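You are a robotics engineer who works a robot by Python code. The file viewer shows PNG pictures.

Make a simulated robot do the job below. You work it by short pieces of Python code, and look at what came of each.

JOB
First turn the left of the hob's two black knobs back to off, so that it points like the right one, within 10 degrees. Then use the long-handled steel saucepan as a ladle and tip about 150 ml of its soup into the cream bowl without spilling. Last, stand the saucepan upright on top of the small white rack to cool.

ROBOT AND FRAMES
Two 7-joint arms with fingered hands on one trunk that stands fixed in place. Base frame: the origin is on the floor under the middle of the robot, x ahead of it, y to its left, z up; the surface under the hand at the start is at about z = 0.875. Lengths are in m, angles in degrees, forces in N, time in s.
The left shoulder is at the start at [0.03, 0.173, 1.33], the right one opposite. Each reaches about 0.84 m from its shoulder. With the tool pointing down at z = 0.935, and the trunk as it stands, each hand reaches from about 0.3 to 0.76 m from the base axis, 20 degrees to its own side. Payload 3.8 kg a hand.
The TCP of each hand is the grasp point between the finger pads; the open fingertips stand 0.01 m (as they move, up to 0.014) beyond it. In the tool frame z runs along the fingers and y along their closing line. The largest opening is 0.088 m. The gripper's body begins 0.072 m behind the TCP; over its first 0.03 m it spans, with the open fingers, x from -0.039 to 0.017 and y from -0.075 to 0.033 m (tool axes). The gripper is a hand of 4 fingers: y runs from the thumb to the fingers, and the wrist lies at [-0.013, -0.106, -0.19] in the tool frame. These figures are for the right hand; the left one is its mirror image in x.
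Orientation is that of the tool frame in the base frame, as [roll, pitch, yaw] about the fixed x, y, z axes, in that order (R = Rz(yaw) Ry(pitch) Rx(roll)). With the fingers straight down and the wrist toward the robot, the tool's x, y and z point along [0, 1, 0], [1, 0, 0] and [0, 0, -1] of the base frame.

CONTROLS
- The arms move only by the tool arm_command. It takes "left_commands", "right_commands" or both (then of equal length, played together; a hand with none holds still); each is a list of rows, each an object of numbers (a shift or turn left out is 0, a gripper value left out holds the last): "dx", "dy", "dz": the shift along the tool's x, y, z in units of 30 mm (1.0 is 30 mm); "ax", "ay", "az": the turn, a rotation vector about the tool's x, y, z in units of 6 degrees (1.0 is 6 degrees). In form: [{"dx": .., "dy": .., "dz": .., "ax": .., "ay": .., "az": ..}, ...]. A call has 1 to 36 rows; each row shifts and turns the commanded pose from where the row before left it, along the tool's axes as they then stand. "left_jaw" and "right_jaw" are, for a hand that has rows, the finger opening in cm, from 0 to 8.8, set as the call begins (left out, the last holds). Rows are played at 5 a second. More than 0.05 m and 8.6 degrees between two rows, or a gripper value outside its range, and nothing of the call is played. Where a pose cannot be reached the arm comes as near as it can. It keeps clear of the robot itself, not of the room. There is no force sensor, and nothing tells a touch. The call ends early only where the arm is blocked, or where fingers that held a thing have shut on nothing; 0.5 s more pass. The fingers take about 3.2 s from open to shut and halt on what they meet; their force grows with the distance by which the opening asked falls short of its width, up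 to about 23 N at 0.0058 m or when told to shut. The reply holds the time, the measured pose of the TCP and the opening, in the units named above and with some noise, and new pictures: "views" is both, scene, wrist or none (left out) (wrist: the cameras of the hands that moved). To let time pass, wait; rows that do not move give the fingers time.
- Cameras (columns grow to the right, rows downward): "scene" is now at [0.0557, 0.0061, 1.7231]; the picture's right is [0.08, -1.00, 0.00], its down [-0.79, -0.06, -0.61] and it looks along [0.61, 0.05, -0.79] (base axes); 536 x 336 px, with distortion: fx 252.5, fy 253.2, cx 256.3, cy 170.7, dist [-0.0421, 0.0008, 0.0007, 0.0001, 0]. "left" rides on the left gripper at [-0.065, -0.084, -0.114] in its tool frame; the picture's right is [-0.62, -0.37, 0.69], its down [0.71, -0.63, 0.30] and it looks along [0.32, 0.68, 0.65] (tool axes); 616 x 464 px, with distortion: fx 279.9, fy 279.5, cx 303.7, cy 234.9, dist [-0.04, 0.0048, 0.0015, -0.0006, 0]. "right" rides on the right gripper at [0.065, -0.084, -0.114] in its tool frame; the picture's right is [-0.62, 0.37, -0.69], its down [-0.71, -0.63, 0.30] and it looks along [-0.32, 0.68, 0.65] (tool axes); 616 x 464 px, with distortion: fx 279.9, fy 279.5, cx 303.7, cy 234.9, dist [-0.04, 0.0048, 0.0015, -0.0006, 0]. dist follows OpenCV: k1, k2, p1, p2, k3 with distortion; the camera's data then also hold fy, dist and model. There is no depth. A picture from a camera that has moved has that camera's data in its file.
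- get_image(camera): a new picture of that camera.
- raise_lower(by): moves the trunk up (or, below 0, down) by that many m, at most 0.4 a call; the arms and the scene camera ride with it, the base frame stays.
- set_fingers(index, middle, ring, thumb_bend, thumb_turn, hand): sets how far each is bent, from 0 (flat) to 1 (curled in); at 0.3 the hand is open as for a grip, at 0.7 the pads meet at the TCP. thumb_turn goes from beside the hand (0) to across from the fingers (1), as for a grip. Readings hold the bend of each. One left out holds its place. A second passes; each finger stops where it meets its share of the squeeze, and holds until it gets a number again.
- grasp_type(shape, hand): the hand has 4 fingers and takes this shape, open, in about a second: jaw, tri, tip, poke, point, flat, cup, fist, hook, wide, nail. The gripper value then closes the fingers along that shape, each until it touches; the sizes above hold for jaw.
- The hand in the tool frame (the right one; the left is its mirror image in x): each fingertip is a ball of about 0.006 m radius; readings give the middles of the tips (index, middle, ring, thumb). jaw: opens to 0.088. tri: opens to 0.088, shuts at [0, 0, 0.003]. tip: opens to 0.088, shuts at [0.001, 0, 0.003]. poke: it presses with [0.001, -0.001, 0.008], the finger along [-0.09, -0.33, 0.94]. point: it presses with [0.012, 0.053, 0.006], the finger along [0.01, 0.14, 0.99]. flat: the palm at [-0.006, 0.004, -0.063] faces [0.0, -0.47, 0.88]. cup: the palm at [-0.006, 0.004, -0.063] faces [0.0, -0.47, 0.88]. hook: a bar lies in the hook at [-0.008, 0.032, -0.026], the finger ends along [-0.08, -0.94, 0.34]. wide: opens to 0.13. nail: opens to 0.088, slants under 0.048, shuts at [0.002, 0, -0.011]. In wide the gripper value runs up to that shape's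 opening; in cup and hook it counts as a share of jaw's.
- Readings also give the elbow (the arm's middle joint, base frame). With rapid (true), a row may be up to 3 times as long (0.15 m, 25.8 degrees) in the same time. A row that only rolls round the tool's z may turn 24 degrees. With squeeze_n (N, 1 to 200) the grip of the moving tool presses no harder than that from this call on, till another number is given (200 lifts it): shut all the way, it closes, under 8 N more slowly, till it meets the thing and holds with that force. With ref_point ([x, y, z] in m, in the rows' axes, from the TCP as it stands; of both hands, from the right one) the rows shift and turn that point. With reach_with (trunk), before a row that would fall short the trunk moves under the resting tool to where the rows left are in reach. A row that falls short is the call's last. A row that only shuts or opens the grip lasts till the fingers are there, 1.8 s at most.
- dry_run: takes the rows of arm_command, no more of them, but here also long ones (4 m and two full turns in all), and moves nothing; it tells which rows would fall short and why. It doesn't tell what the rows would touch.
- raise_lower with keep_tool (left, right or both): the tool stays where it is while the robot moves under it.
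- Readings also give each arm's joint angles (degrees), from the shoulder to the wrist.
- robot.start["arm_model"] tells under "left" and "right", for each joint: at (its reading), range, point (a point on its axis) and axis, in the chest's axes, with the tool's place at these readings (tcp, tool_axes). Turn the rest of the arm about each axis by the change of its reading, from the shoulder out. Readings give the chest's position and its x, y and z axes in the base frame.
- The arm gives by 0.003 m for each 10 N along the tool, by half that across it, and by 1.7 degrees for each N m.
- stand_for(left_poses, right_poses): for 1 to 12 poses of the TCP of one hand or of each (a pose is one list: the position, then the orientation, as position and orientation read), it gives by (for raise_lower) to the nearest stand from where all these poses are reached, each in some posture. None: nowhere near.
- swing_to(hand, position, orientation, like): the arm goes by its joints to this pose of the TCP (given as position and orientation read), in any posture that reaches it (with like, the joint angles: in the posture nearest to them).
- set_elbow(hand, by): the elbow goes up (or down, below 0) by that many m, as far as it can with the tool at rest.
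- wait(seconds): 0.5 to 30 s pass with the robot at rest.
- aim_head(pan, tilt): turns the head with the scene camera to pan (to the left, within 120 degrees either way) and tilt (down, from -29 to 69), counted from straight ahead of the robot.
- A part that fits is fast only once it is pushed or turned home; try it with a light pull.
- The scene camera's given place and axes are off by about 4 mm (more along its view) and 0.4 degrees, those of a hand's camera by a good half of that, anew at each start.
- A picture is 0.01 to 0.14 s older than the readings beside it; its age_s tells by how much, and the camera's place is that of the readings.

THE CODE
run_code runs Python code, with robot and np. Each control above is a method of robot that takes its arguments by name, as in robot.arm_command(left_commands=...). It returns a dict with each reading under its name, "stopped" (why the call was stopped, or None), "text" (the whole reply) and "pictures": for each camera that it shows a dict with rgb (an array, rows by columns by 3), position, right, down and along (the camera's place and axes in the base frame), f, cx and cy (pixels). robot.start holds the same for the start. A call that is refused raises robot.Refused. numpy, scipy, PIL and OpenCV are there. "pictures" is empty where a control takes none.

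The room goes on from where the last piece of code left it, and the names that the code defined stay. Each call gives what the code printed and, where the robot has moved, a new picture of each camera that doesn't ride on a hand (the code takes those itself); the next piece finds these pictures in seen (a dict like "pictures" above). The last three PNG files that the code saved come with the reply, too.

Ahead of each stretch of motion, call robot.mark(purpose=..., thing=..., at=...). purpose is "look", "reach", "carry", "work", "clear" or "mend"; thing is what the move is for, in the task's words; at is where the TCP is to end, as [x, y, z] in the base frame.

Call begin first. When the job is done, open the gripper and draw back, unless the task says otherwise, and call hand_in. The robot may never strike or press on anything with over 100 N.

Request:
begin()

```text
The code runs in /workdir/runs/start0.
time: 0.0
left_position: [0.4271, 0.2491, 1.276]
left_orientation: [-180.0, -0.1, 89.8]
left_grip_width: 0.0878
left_shape: jaw
left_bend: [0.3, 0.3, 0.3, 0.3, 0.97]
left_fingertips: [[-0.0053, 0.0486, 0.002], [0.0091, 0.0507, 0.003], [0.0227, 0.0493, -0.0005], [-0.0006, -0.0497, 0.0015]]
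left_joint angles: [51.0, 1.8, 44.6, 128.6, -52.5, 16.3, 33.1]
left_elbow: [0.0721, 0.2964, 1.6301]
right_position: [0.4668, -0.2268, 1.323]
right_orientation: [-180.0, 0.0, 89.9]
right_grip_width: 0.0879
right_shape: jaw
right_bend: [0.3, 0.3, 0.3, 0.3, 0.97]
right_fingertips: [[0.0051, 0.0487, 0.0017], [-0.0093, 0.0498, 0.003], [-0.0223, 0.0508, -0.0005], [-0.001, -0.0499, 0.0009]]
right_joint angles: [2.4, 4.1, 2.7, 117.3, -40.5, 25.5, 25.4]
right_elbow: [0.0881, -0.2831, 1.631]
trunk travel left (down, up): [-0.337, 0.253]
chest position: [0.0005, 0.0001, 1.3292]
chest axes: [[1.0, -0.0002, -0.0002], [0.0002, 1.0, 0.0], [0.0002, 0.0, 1.0]]
head pan, tilt: [4.6, 52.2]
at 0 s; pictures: scene
```

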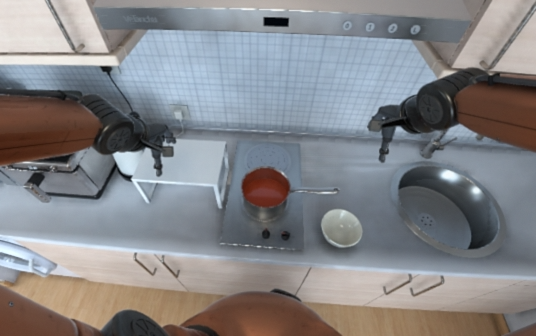

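```python
import cv2, json
from PIL import Image
print(robot.start.keys())
print(robot.start['arm_model'])
S0=robot.start['pictures']['scene']
print({k:v for k,v in S0.items() if k!='rgb'})
def save(p,name,box=None,s=3):
    im=Image.fromarray(p['rgb'] if isinstance(p,dict) else p)
    if box: im=im.crop(box)
    im=im.resize((int(im.width*s),int(im.height*s)),Image.BICUBIC); im.save(name)
save(S0,'s0.png',(110,110,400,280),5)
L0=robot.get_image(camera='left'); R0=robot.get_image(camera='right')
print(L0.keys(), L0['text'])
L0=L0['pictures']['left'];R0=R0['pictures']['right']
save(L0,'l0.png',s=2);save(R0,'r0.png',s=2)
print({k:v for k,v in L0.items() if k!='rgb'})
print({k:v for k,v in R0.items() if k!='rgb'})
```

```text
dict_keys(['stopped', 'text', 'time', 'left_position', 'left_orientation', 'left_grip_width', 'left_shape', 'left_bend', 'left_fingertips', 'left_joint angles', 'left_elbow', 'right_position', 'right_orientation', 'right_grip_width', 'right_shape', 'right_bend', 'right_fingertips', 'right_joint angles', 'right_elbow', 'trunk travel left (down, up)', 'chest position', 'chest axes', 'head pan, tilt', 'pictures', 'arm_model'])
{'left': {'at': [50.96, 1.83, 44.64, 128.56, -52.54, 16.28, 33.08], 'range': [[-129.0, 129.0], [-84.0, 118.0], [-147.0, 147.0], [2.0, 147.0], [-164.0, 164.0], [-115.0, 115.0], [-172.0, 172.0]], 'point': [[0.0298, 0.1192, -0.1483], [0.0297, 0.1734, 0.0003], [0.0317, 0.2088, 0.0903], [0.0714, 0.2948, 0.2981], [0.1668, 0.2925, 0.2631], [0.3215, 0.2614, 0.1364], [0.3636, 0.2614, 0.0805]], 'axis': [[-0.0002, 0.3429, 0.9394], [-0.7767, 0.5917, -0.2161], [-0.0199, -0.366, -0.9304], [-0.1102, 0.9257, -0.3618], [-0.7646, 0.1536, 0.6259], [0.437, 0.8374, 0.3284], [-0.6012, 0.0004, 0.7991]], 'slides': [False, False, False, False, False, False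, False], 'tcp': [0.4273, 0.2487, -0.0535], 'tool_axes': [[0.0011, 1.0, 0.0003], [1.0, -0.0011, -0.0008], [-0.0008, 0.0003, -1.0]]}, 'right': {'at': [2.41, 4.05, 2.74, 117.32, -40.54, 25.51, 25.43], 'range': [[-129.0, 129.0], [-84.0, 118.0], [-147.0, 147.0], [2.0, 147.0], [-164.0, 164.0], [-115.0, 115.0], [-172.0, 172.0]], 'point': [[0.0298, -0.1192, -0.1483], [0.0297, -0.1735, 0.0003], [0.0365, -0.2068, 0.0908], [0.0878, -0.2836, 0.2998], [0.1876, -0.2764, 0.2819], [0.3604, -0.239, 0.1834], [0.4026, -0.239, 0.1275]], 'axis': [[0.0002, 0.3429, -0.9394], [0.0419, 0.9385, 0.3426], [0.0704, -0.3448, 0.936], [-0.0058, 0.9382, 0.3461], [0.8539, 0.1848, -0.4866], [-0.3427, 0.9032, -0.2584], [0.6019, -0.0001, -0.7986]], 'slides': [False, False, False, False, False, False, False], 'tcp': [0.4664, -0.2264, -0.0064], 'tool_axes': [[0.0003, 1.0, 0.0001], [1.0, -0.0003, 0.0001], [0.0001, 0.0001, -1.0]]}}
{'position': array([0.0557, 0.0061, 1.7231]), 'right': array([ 0.0804, -0.9968,  0.    ]), 'down': array([-0.7881, -0.0636, -0.6123]), 'along': array([ 0.6103,  0.0492, -0.7906]), 'f': 252.5, 'cx': 256.3, 'cy': 170.7, 'fy': 253.2, 'dist': array([-0.0421,  0.0008,  0.0007,  0.0001,  0.    ]), 'model': 'radial', 'age_s': 0.028}
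dict_keys(['stopped', 'text', 'taken', 'pictures']) taken
{'position': array([0.3438, 0.1831, 1.3909]), 'right': array([-0.3703, -0.6188, -0.6929]), 'down': array([-0.6288,  0.7159, -0.3033]), 'along': array([ 0.6838,  0.3234, -0.6542]), 'f': 279.9, 'cx': 303.7, 'cy': 234.9, 'fy': 279.5, 'dist': array([-0.04  ,  0.0048,  0.0015, -0.0006,  0.    ]), 'model': 'radial', 'age_s': 0.034}
{'position': array([ 0.3819, -0.161 ,  1.4387]), 'right': array([ 0.3668, -0.6208,  0.6928]), 'down': array([-0.6312, -0.7132, -0.3049]), 'along': array([ 0.6834, -0.3255, -0.6535]), 'f': 279.9, 'cx': 303.7, 'cy': 234.9, 'fy': 279.5, 'dist': array([-0.04  ,  0.0048,  0.0015, -0.0006,  0.    ]), 'model': 'radial', 'age_s': 0.018}
at 0 s; pictures: s0.png, l0.png, r0.png
```

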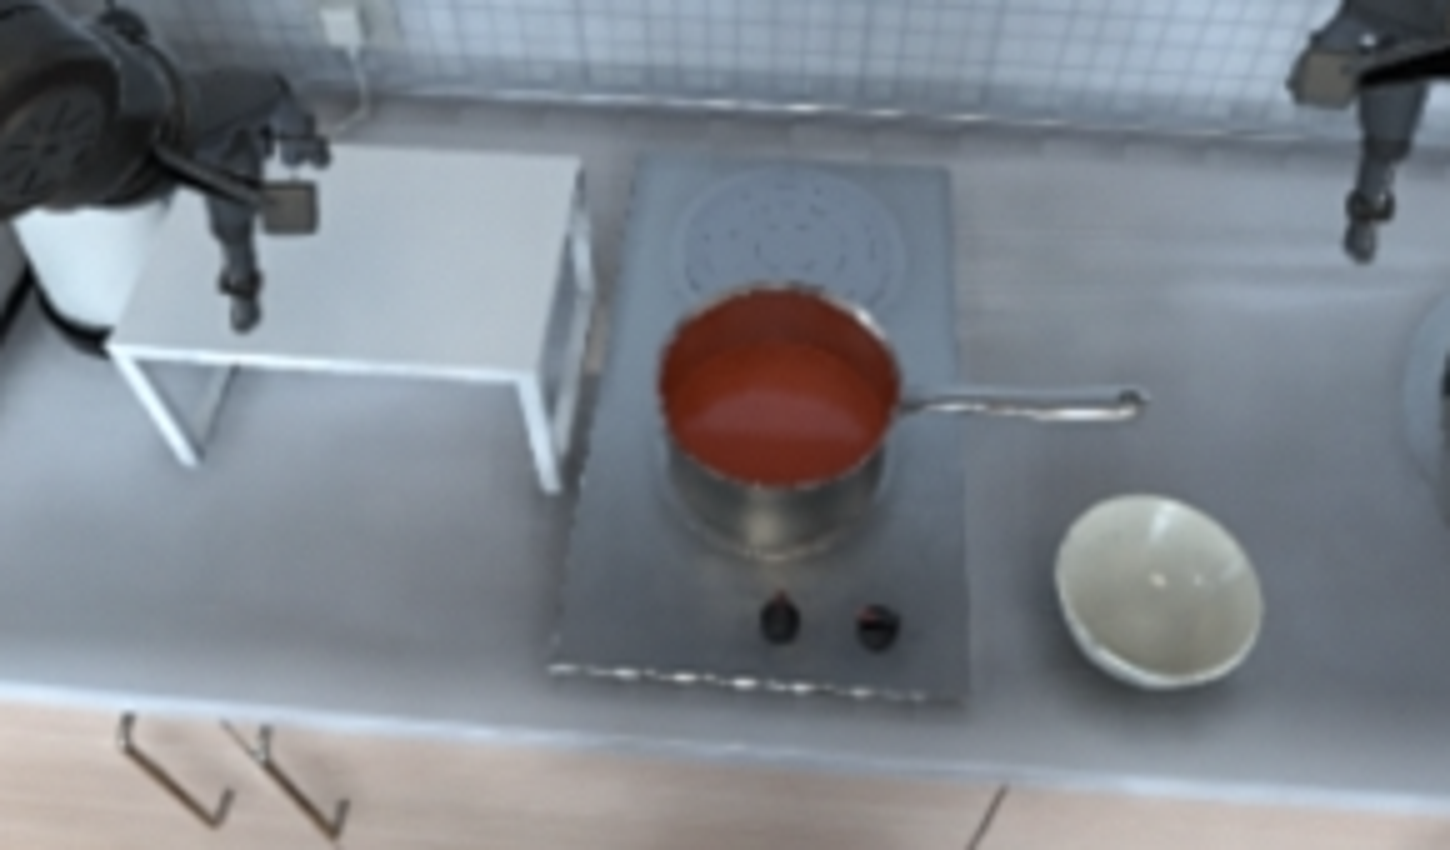

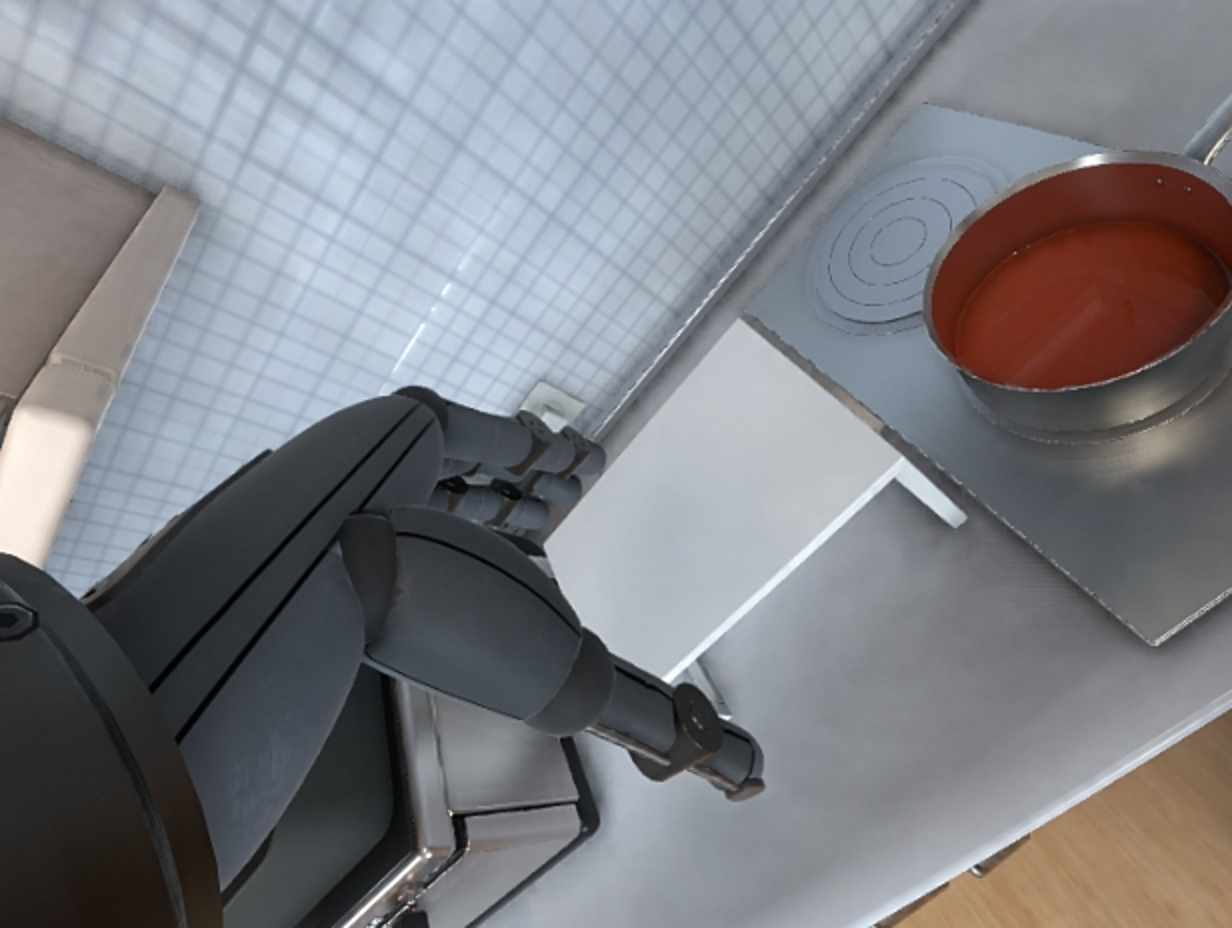

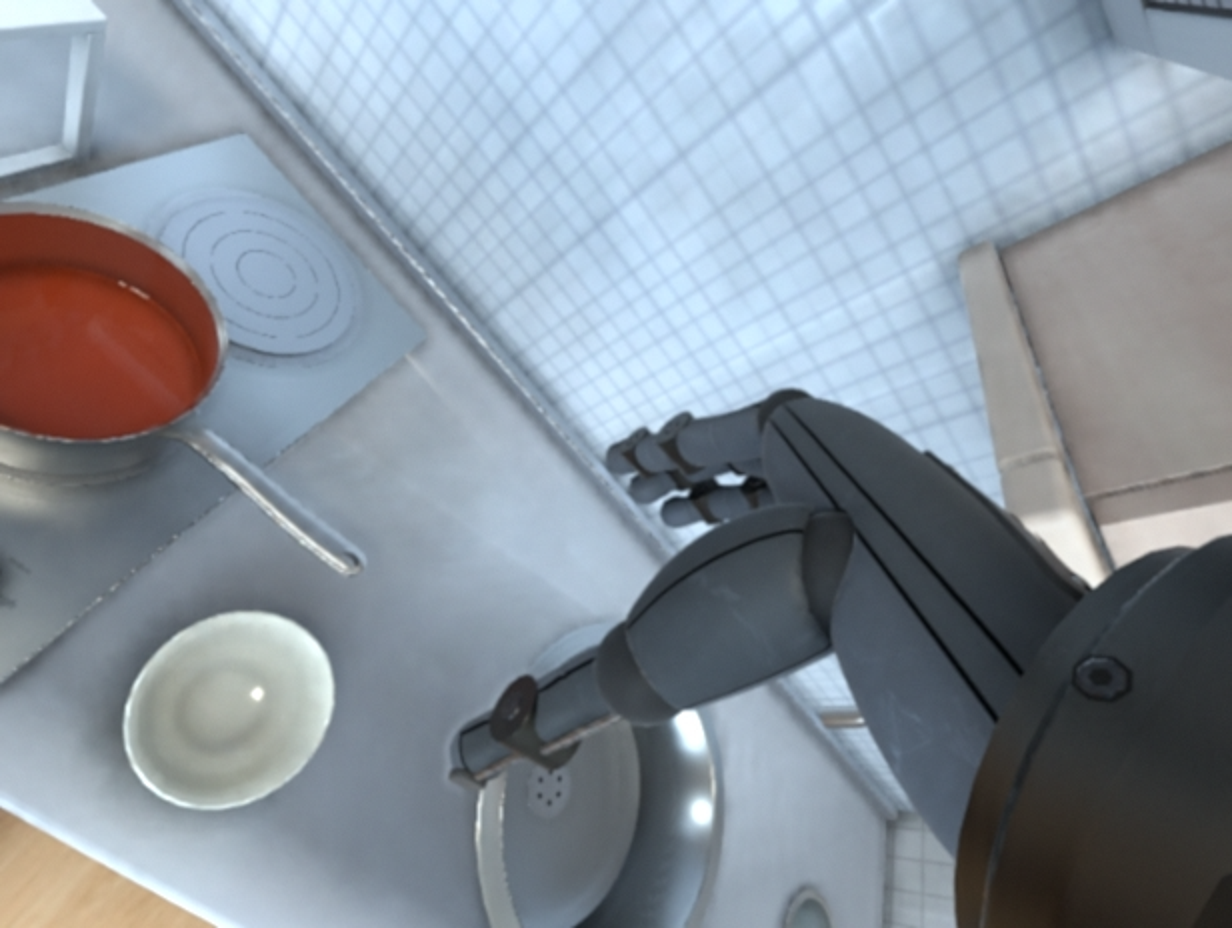

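```python
from scipy.spatial.transform import Rotation as Rot
from scipy.optimize import least_squares
from PIL import ImageDraw
np.set_printoptions(precision=4,suppress=True,linewidth=160)
def K(p): return np.array([[p['f'],0,p['cx']],[0,p['fy'],p['cy']],[0,0,1.]])
def Rc(p): return np.array([p['right'],p['down'],p['along']])
def ray(p,u,v):
    x=cv2.undistortPoints(np.array([[[u,v]]],float),K(p),np.array(p['dist'],float))[0,0]
    d=Rc(p).T@np.array([x[0],x[1],1]); return d/np.linalg.norm(d)
def onz(p,u,v,z):
    d=ray(p,u,v); o=np.array(p['position']); return o+d*(z-o[2])/d[2]
def proj(p,X):
    X=np.atleast_2d(X); c=(X-np.array(p['position']))@Rc(p).T
    x=c[:,0]/c[:,2];y=c[:,1]/c[:,2];r=x*x+y*y;k1,k2,p1,p2,k3=p['dist']
    f=1+k1*r+k2*r*r
    return np.c_[(x*f+2*p1*x*y+p2*(r+2*x*x))*p['f']+p['cx'],(y*f+p1*(r+2*y*y)+2*p2*x*y)*p['fy']+p['cy']]
def tri(*obs):
    A=np.zeros((3,3));b=np.zeros(3)
    for p,u,v in obs:
        d=ray(p,u,v);M=np.eye(3)-np.outer(d,d);A+=M;b+=M@np.array(p['position'])
    X=np.linalg.solve(A,b)
    return X,[np.round(proj(p,X)[0]-[u,v],1) for p,u,v in obs]
def avg(cam,n=6):
    ps=[robot.get_image(camera=cam)['pictures'][cam] for i in range(n)]
    p=dict(ps[0]); p['rgb']=np.mean([q['rgb'].astype(float) for q in ps],0).round().astype(np.uint8)
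    for k in ['position','right','down','along']: p[k]=np.mean([q[k] for q in ps],0)
    return p
def view(p,name,box=None,s=4,curves=(),pts=(),grid=10,gamma=1):
    if box is None: box=(0,0,p['rgb'].shape[1],p['rgb'].shape[0])
    a=(255*(p['rgb']/255.)**gamma).astype(np.uint8)
    im=Image.fromarray(a).crop(box); im=im.resize((int(im.width*s),int(im.height*s)),Image.BICUBIC)
    d=ImageDraw.Draw(im)
    T=lambda uv:((uv[0]-box[0]+.5)*s,(uv[1]-box[1]+.5)*s)
    if grid:
        for u in range(-(-box[0]//grid)*grid,box[2],grid):
            x=T((u,0))[0]; d.line([(x,0),(x,8)],fill='yellow'); d.text((x-8,9),str(u),fill='yellow')
            for v in range(-(-box[1]//grid)*grid,box[3],grid):
                x,y=T((u,v)); d.ellipse([x-.7,y-.7,x+.7,y+.7],fill='yellow')
        for v in range(-(-box[1]//grid)*grid,box[3],grid):
            y=T((0,v))[1]; d.line([(0,y),(8,y)],fill='yellow'); d.text((10,y-5),str(v),fill='yellow')
    cols=['lime','cyan','magenta','orange','red','blue']
    for i,c in enumerate(curves): d.line([T(q) for q in proj(p,c)],fill=cols[i%6],width=1)
    for X in pts:
        x,y=T(proj(p,X)[0]); d.line([(x-5,y),(x+5,y)],fill='lime');d.line([(x,y-5),(x,y+5)],fill='lime')
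    im.save(name)
S0=avg('scene');L0=avg('left');R0=avg('right')
view(S0,'a.png',(230,155,375,260),10)
view(L0,'b.png',(440,40,616,240),6)
view(R0,'c.png',(0,90,200,300),6)
```

```text
at 0 s; pictures: a.png, b.png, c.png
```

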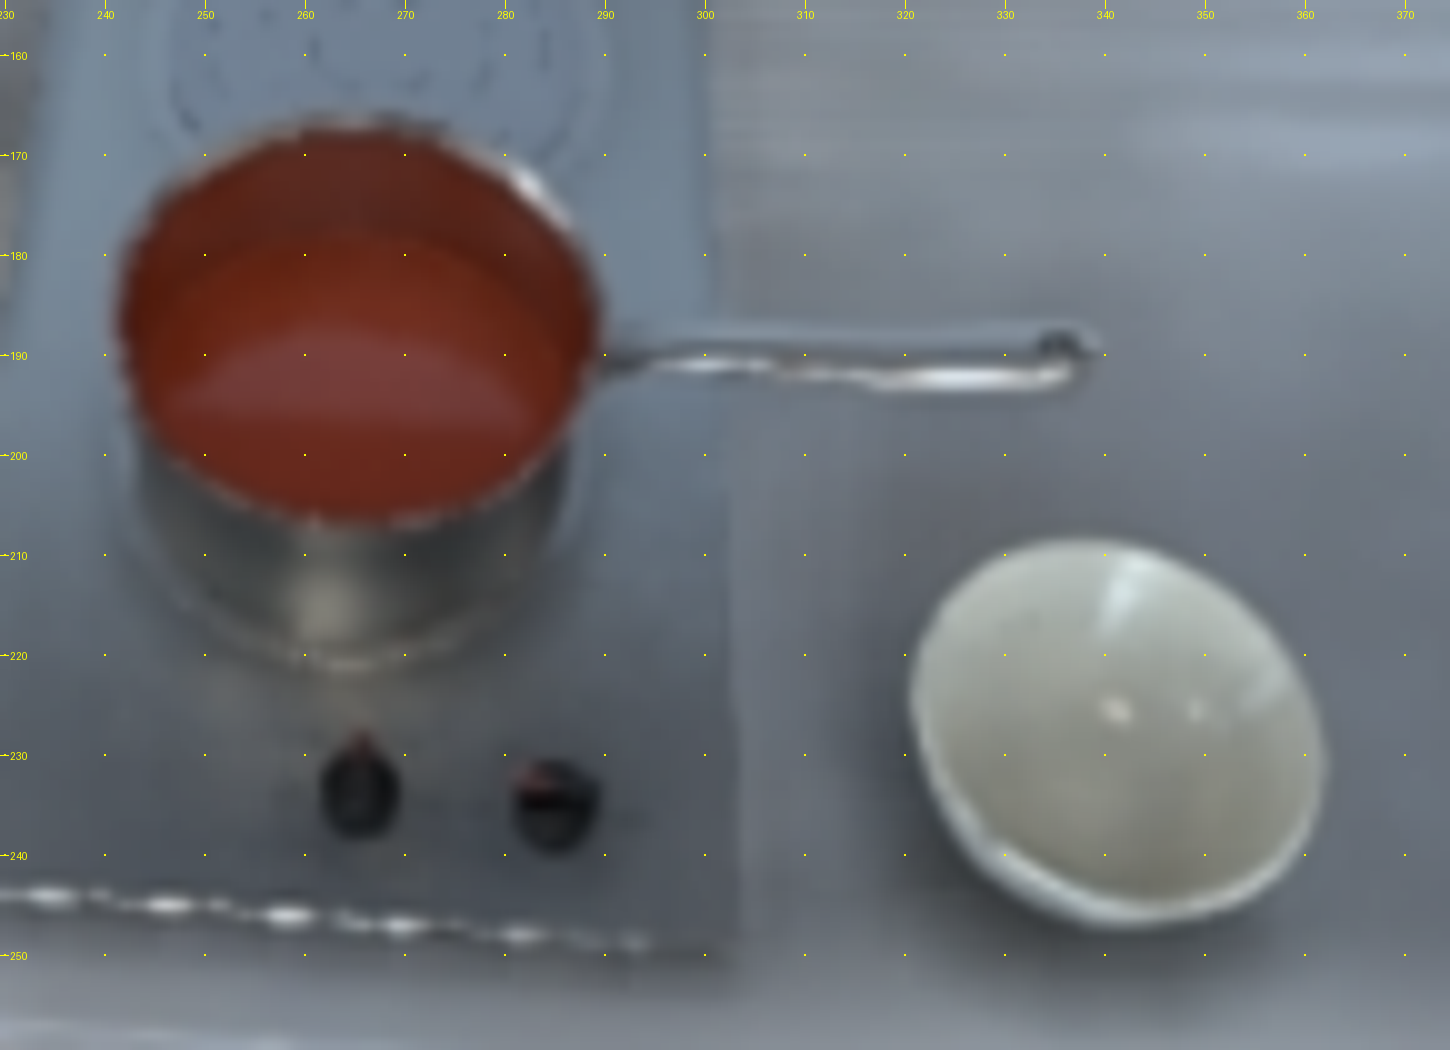

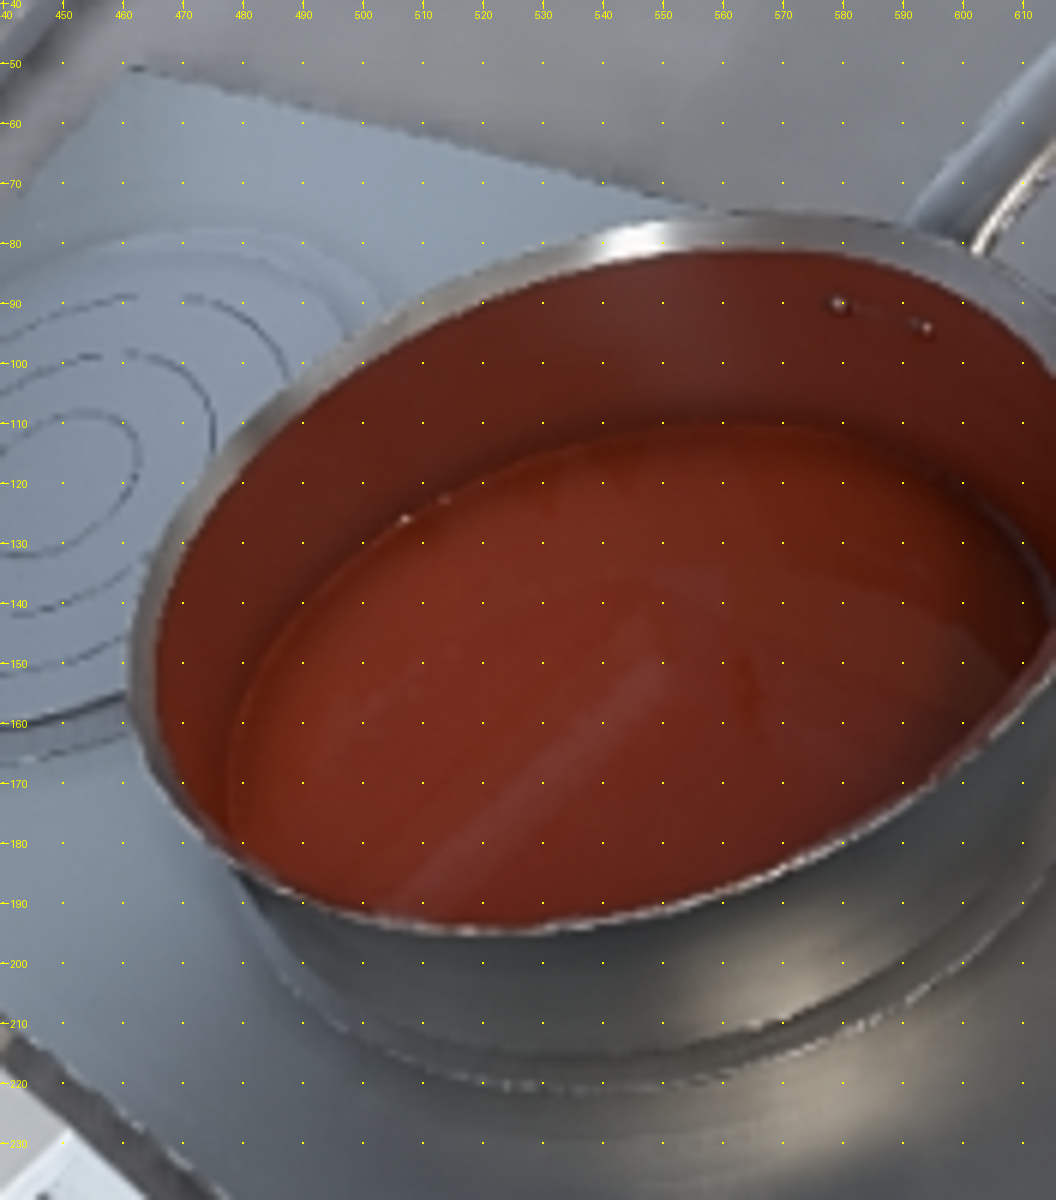

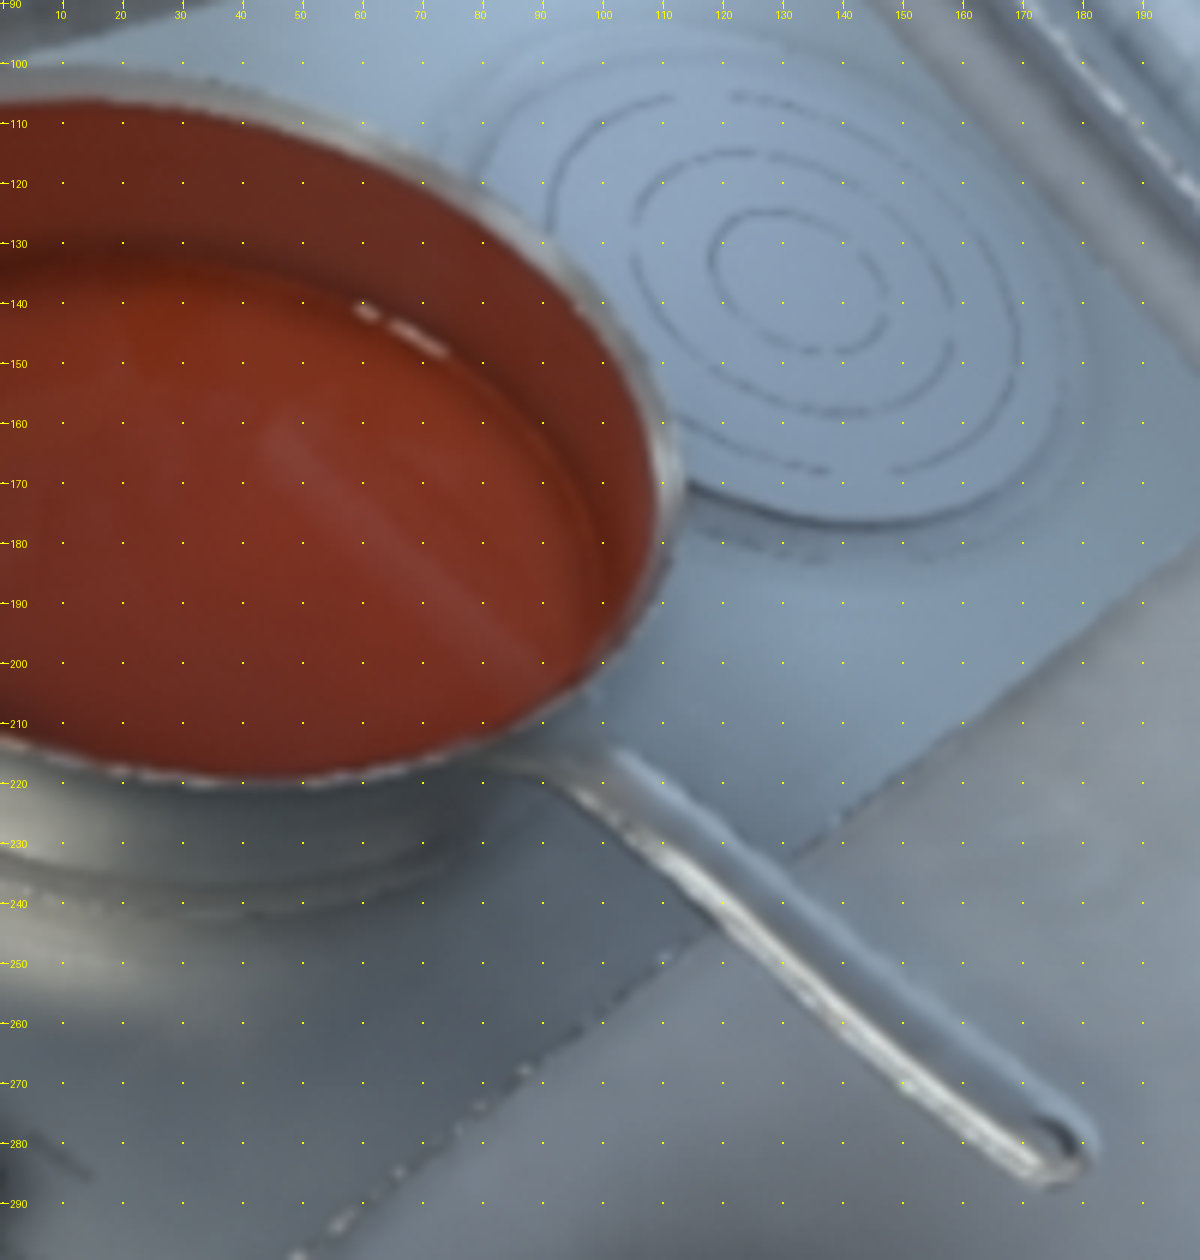

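```python
def circ(c,r,n=120,R=np.eye(3)):
    t=np.linspace(0,2*np.pi,n); return np.array(c)+np.c_[r*np.cos(t),r*np.sin(t),0*t]@R.T
def fitc(obs,x0,fix={}):
    free=[i for i in range(4) if i not in fix]
    def full(x):
        y=np.array(x0,float); y[free]=x
        for k,v in fix.items(): y[k]=v
        return y
    def res(x):
        y=full(x); out=[]
        for p,uvs in obs:
            for u,v in uvs:
                X=onz(p,u,v,y[2]); out.append(np.hypot(*(X[:2]-y[:2]))-y[3])
        return np.array(out)
    s=least_squares(res,np.array(x0,float)[free]); return full(s.x),np.round(s.fun*1000,1)
rim=fitc([(L0,[(461,155),(470,124),(490,101.5),(520,84),(560,74.6),(590,77),(610,86),(470,176),(490,190),(520,195.3),(560,188),(590,174),(610,158)]),
 (R0,[(10,100.4),(40,103.5),(70,116),(90,130),(105,147),(113.5,170),(107,194),(50,220.6),(20,219),(0,214)]),
 (S0,[(240.5,186),(265,165.8),(290.2,186),(265,207.3)])],[.57,0,.98,.09]);print('rim',rim)
red=fitc([(L0,[(465.3,152),(480,115),(500,100),(530,86),(560,81),(590,85),(610,96)]),
 (R0,[(10,106),(40,109),(70,120),(90,134.5),(105,155),(109,173)])],[.57,0,.98,.09]);print('red',red)
soup=fitc([(L0,[(477.5,168),(483,149),(500,131),(520,119.5),(550,111),(580,111.5),(600,121),(612,134)]),
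 (R0,[(0,135),(20,133),(40,135),(60,141),(74,148.5),(90,162),(98,177),(100,190)]),(S0,[(265,177.7),(250,181.5),(280,183)])],[.57,0,.93,.09]);print('soup',soup)
base=fitc([(L0,[(490,199),(510,211),(535,215.5),(560,212.5),(590,199),(610,179)]),(R0,[(0,231.5),(15,235.5),(35,237.5),(55,235),(70,229)])],[.57,0,.89,.08]);print('base',base)
print('hl',tri((L0,549,148),(R0,45,162)))
print('plate ctr',tri((L0,449,120),(R0,132.5,136.5)))
print('hob back right corner',tri((L0,462,50.7),(R0,213,167),(S0,299.5,143.5)))
print('handle hole',tri((S0,335.3,189.5),(R0,174.7,279.5)))
print('handle tip',tri((S0,339.5,190),(R0,181,284.5)))
view(R0,'c.png',(40,290,190,420),7)
view(S0,'a.png',(115,125,245,220),10)
view(L0,'b.png',(260,140,500,380),5)
```

```text
rim (array([0.5624, 0.0154, 0.9871, 0.0882]), array([-0.4, -1. ,  0.1,  0.3,  0.1,  0.1, -0.2, -0.2,  0.5,  0.6, -0.4, -0. ,  0.4,  0.3,  1.9, -0. , -0.6, -0.3,  0.8,  0.9, -0.2, -0.6, -1. , -1. , -0.8,
       -0.1,  0.8]))
red (array([0.564 , 0.0158, 0.982 , 0.0829]), array([-1.4,  1.7, -0.9, -0.7, -0.7, -0.2,  0.9, -0.3,  0.3,  0.8,  0.2, -0.1,  0.1]))
soup (array([0.5643, 0.0154, 0.9155, 0.0829]), array([-1.5,  0.1, -0.9, -1.5, -0.7,  1. ,  0.1,  0.2, -1.2, -0.5,  0.1,  0.7,  0.6,  1.2, -0.2, -0.7, -0.1,  2.6,  0.6]))
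base (array([0.5608, 0.0162, 0.9003, 0.0819]), array([ 0.2, -0.5,  0.1,  0.3,  0.1,  0.3, -0.8, -0.4,  0.5,  0.6, -0.4]))
hl (array([0.5584, 0.0129, 0.9657]), [array([-11. ,  -6.1]), array([-9.6,  7.5])])
plate ctr (array([0.7588, 0.0151, 0.8984]), [array([-0.3, -0.1]), array([-0.2,  0.2])])
hob back right corner (array([ 0.8701, -0.1259,  0.8908]), [array([-0.2, -0. ]), array([-0.2,  0.2]), array([ 0., -0.])])
handle hole (array([ 0.561 , -0.2281,  0.9915]), [array([-0.3, -0.2]), array([0.2, 0.7])])
handle tip (array([ 0.5615, -0.2419,  0.9903]), [array([-0.6, -0.3]), array([0.5, 1.4])])
at 0 s; pictures: c.png, a.png, b.png
```

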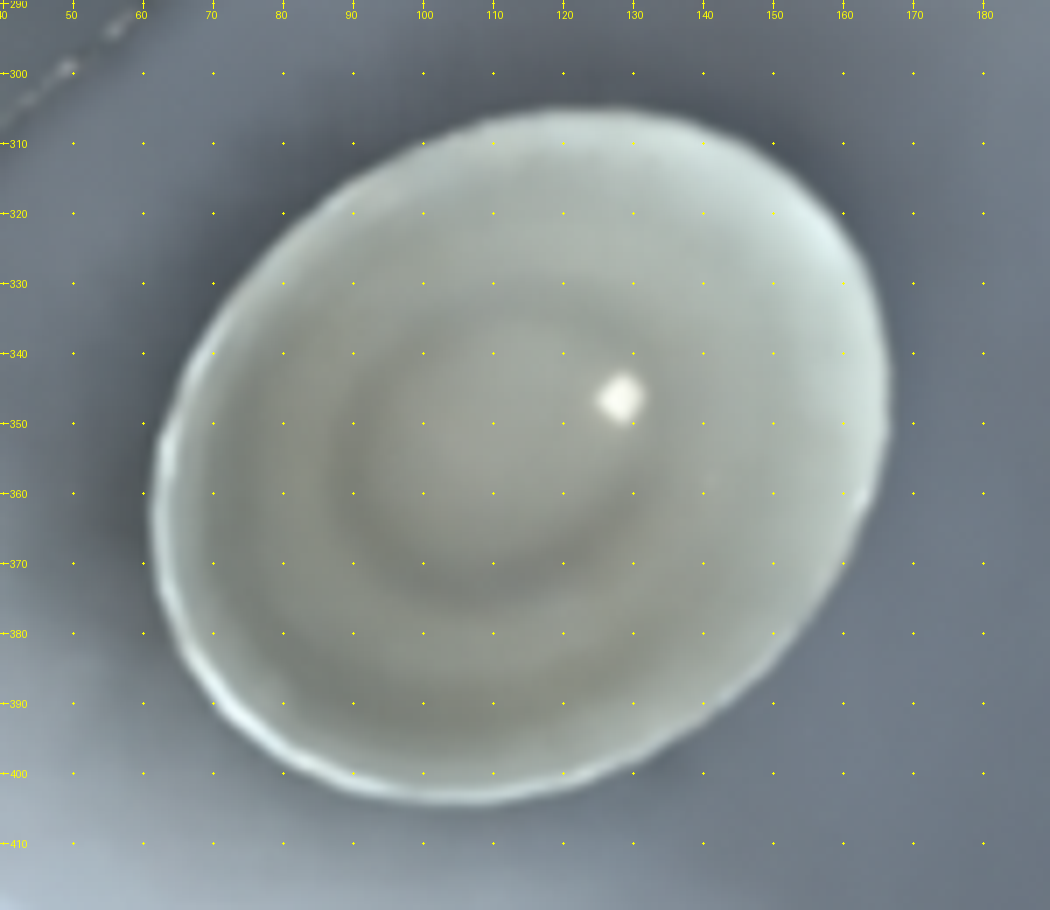

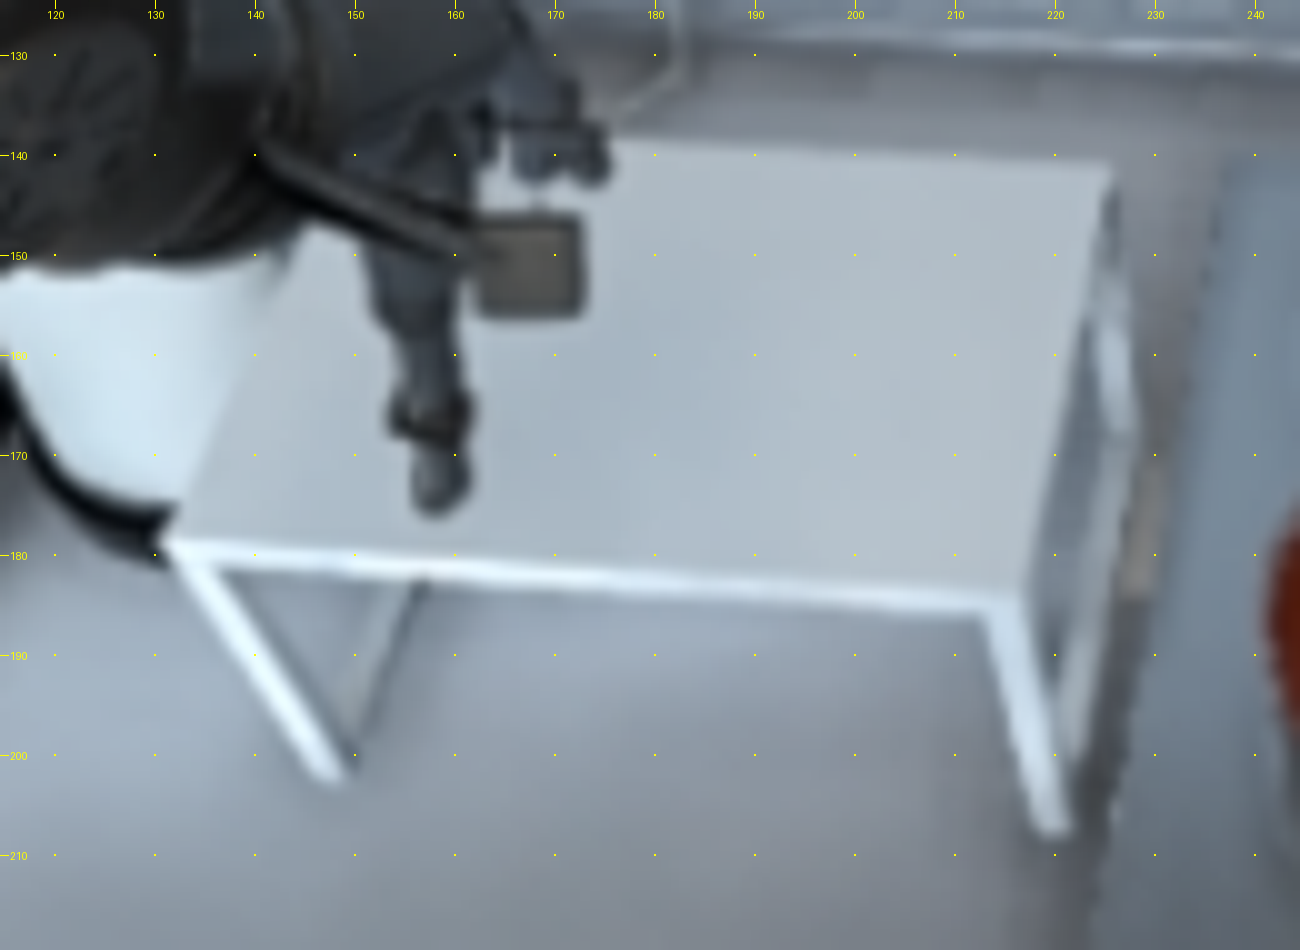

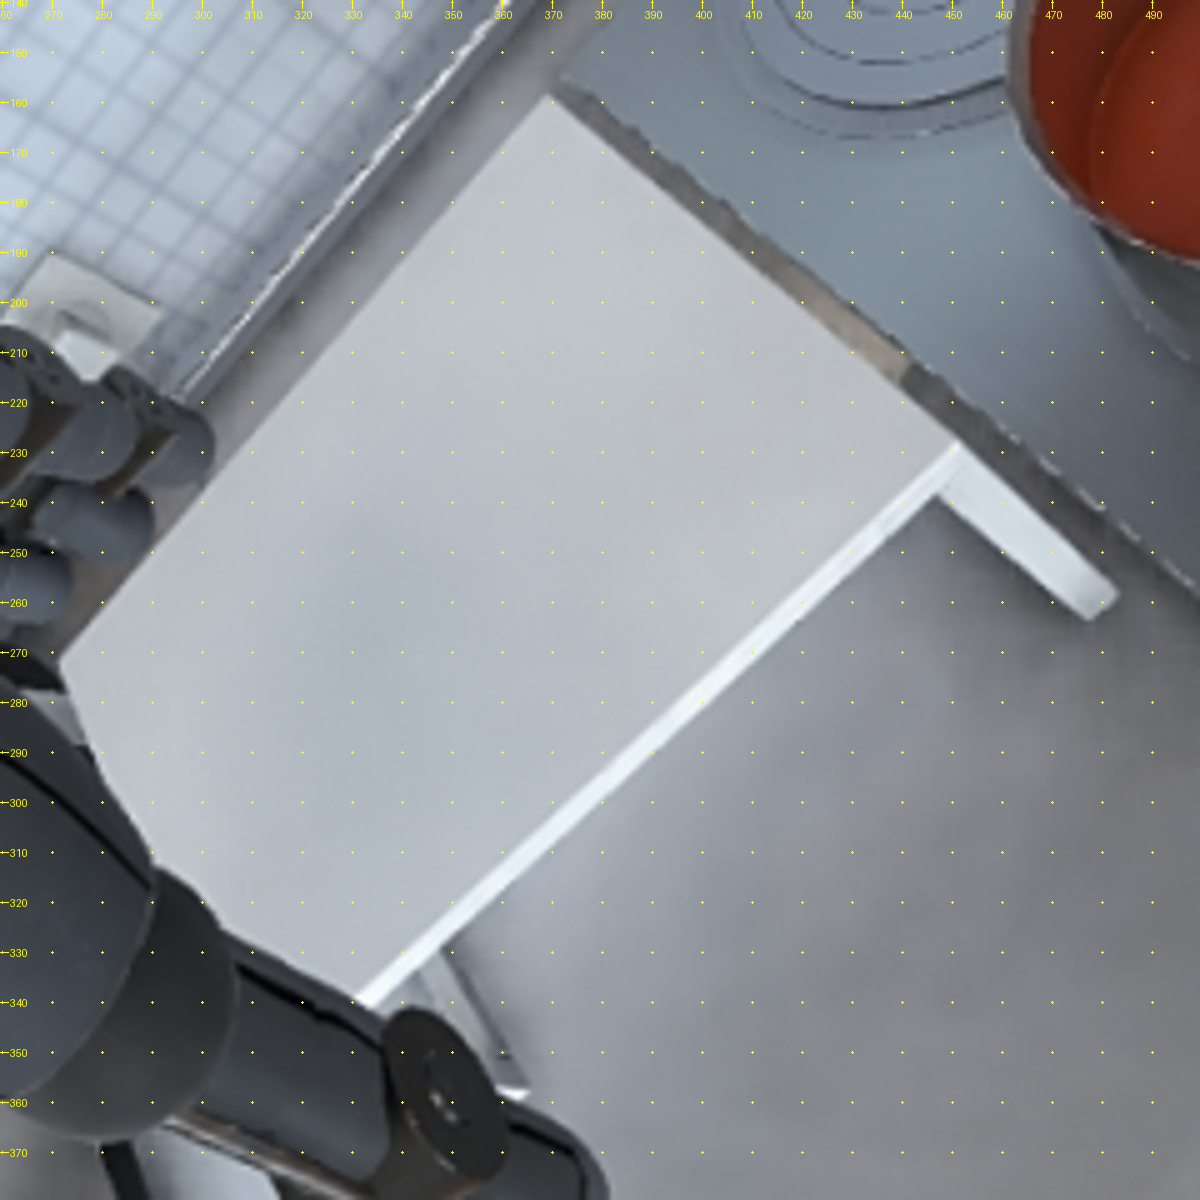

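```python
bowl=fitc([(R0,[(61,362),(66,342),(80,322.7),(100,309.5),(123,304.7),(145,309),(160,321.5),(166.7,345),(161,368),(150,384),(130,398),(105,404.6),(82,400),(67,386)]),
 (S0,[(320.3,224),(324,214.3),(330,209.8),(338,208.2),(350,212),(358,219.5),(362.2,231),(358,241.3),(350,246)])],[.43,-.26,.94,.07]);print('bowl',bowl)
print('rack FR',tri((L0,451.5,227.7),(S0,216.7,183.7)))
print('rack BR',tri((L0,369,158),(S0,225.7,141),(R0,53,10)))
print('rack foot',tri((L0,483.5,258.5),(S0,221.7,208.3)))
z=tri((L0,451.5,227.7),(S0,216.7,183.7))[0][2]
print(onz(S0,130,178,z),onz(L0,271,272,z))
for z in [.89,.90,.91,.92]:
    print(z,'knobs',onz(S0,265.4,234,z),onz(S0,285,235.3,z))
print('hob FL',tri((L0,577,322),(S0,219.5,243)))
print('counter edge',onz(S0,260,260,.875),onz(L0,560,385,.875))
view(S0,'a.png',(255,222,297,246),30,grid=2,gamma=.55)
view(S0,'b.png',None,2.5,grid=50)
view(R0,'c.png',(0,0,200,330),4,curves=[circ(rim[0][:3],rim[0][3]),circ(soup[0][:3],soup[0][3]),circ(base[0][:3],base[0][3])],grid=20)
```

```text
bowl (array([ 0.4489, -0.2477,  0.9374,  0.0685]), array([-0.3,  0.3,  0.9,  1.2,  0.7,  0.5, -0.3, -2.3, -2.9, -2.5, -2.8, -1.7, -0.8, -0.7, -0.8, -2. , -0.9,  1. ,  1.7,  2.2,  3.9,  2.9,  2.7]))
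rack FR (array([0.5164, 0.1738, 1.0427]), [array([-0.1, -0.4]), array([-0.1,  0.1])])
rack BR (array([0.7187, 0.1744, 1.0351]), [array([-0.6,  0.4]), array([0.4, 0.1]), array([-0.4, -0.4])])
rack foot (array([0.5187, 0.1747, 0.878 ]), [array([0.1, 0.6]), array([ 0.2, -0.2])])
[0.5159 0.4702 1.0427] [0.709  0.4616 1.0427]
0.89 knobs [0.4226 0.0037 0.89  ] [ 0.4232 -0.0649  0.89  ]
0.9 knobs [0.4182 0.0037 0.9   ] [ 0.4188 -0.064   0.9   ]
0.91 knobs [0.4138 0.0037 0.91  ] [ 0.4144 -0.0632  0.91  ]
0.92 knobs [0.4094 0.0038 0.92  ] [ 0.41   -0.0623  0.92  ]
hob FL (array([0.379 , 0.1581, 0.8869]), [array([-0.1,  1. ]), array([ 0.3, -0.2])])
counter edge [0.3354 0.0162 0.875 ] [0.3364 0.2288 0.875 ]
at 0 s; pictures: a.png, b.png, c.png
```

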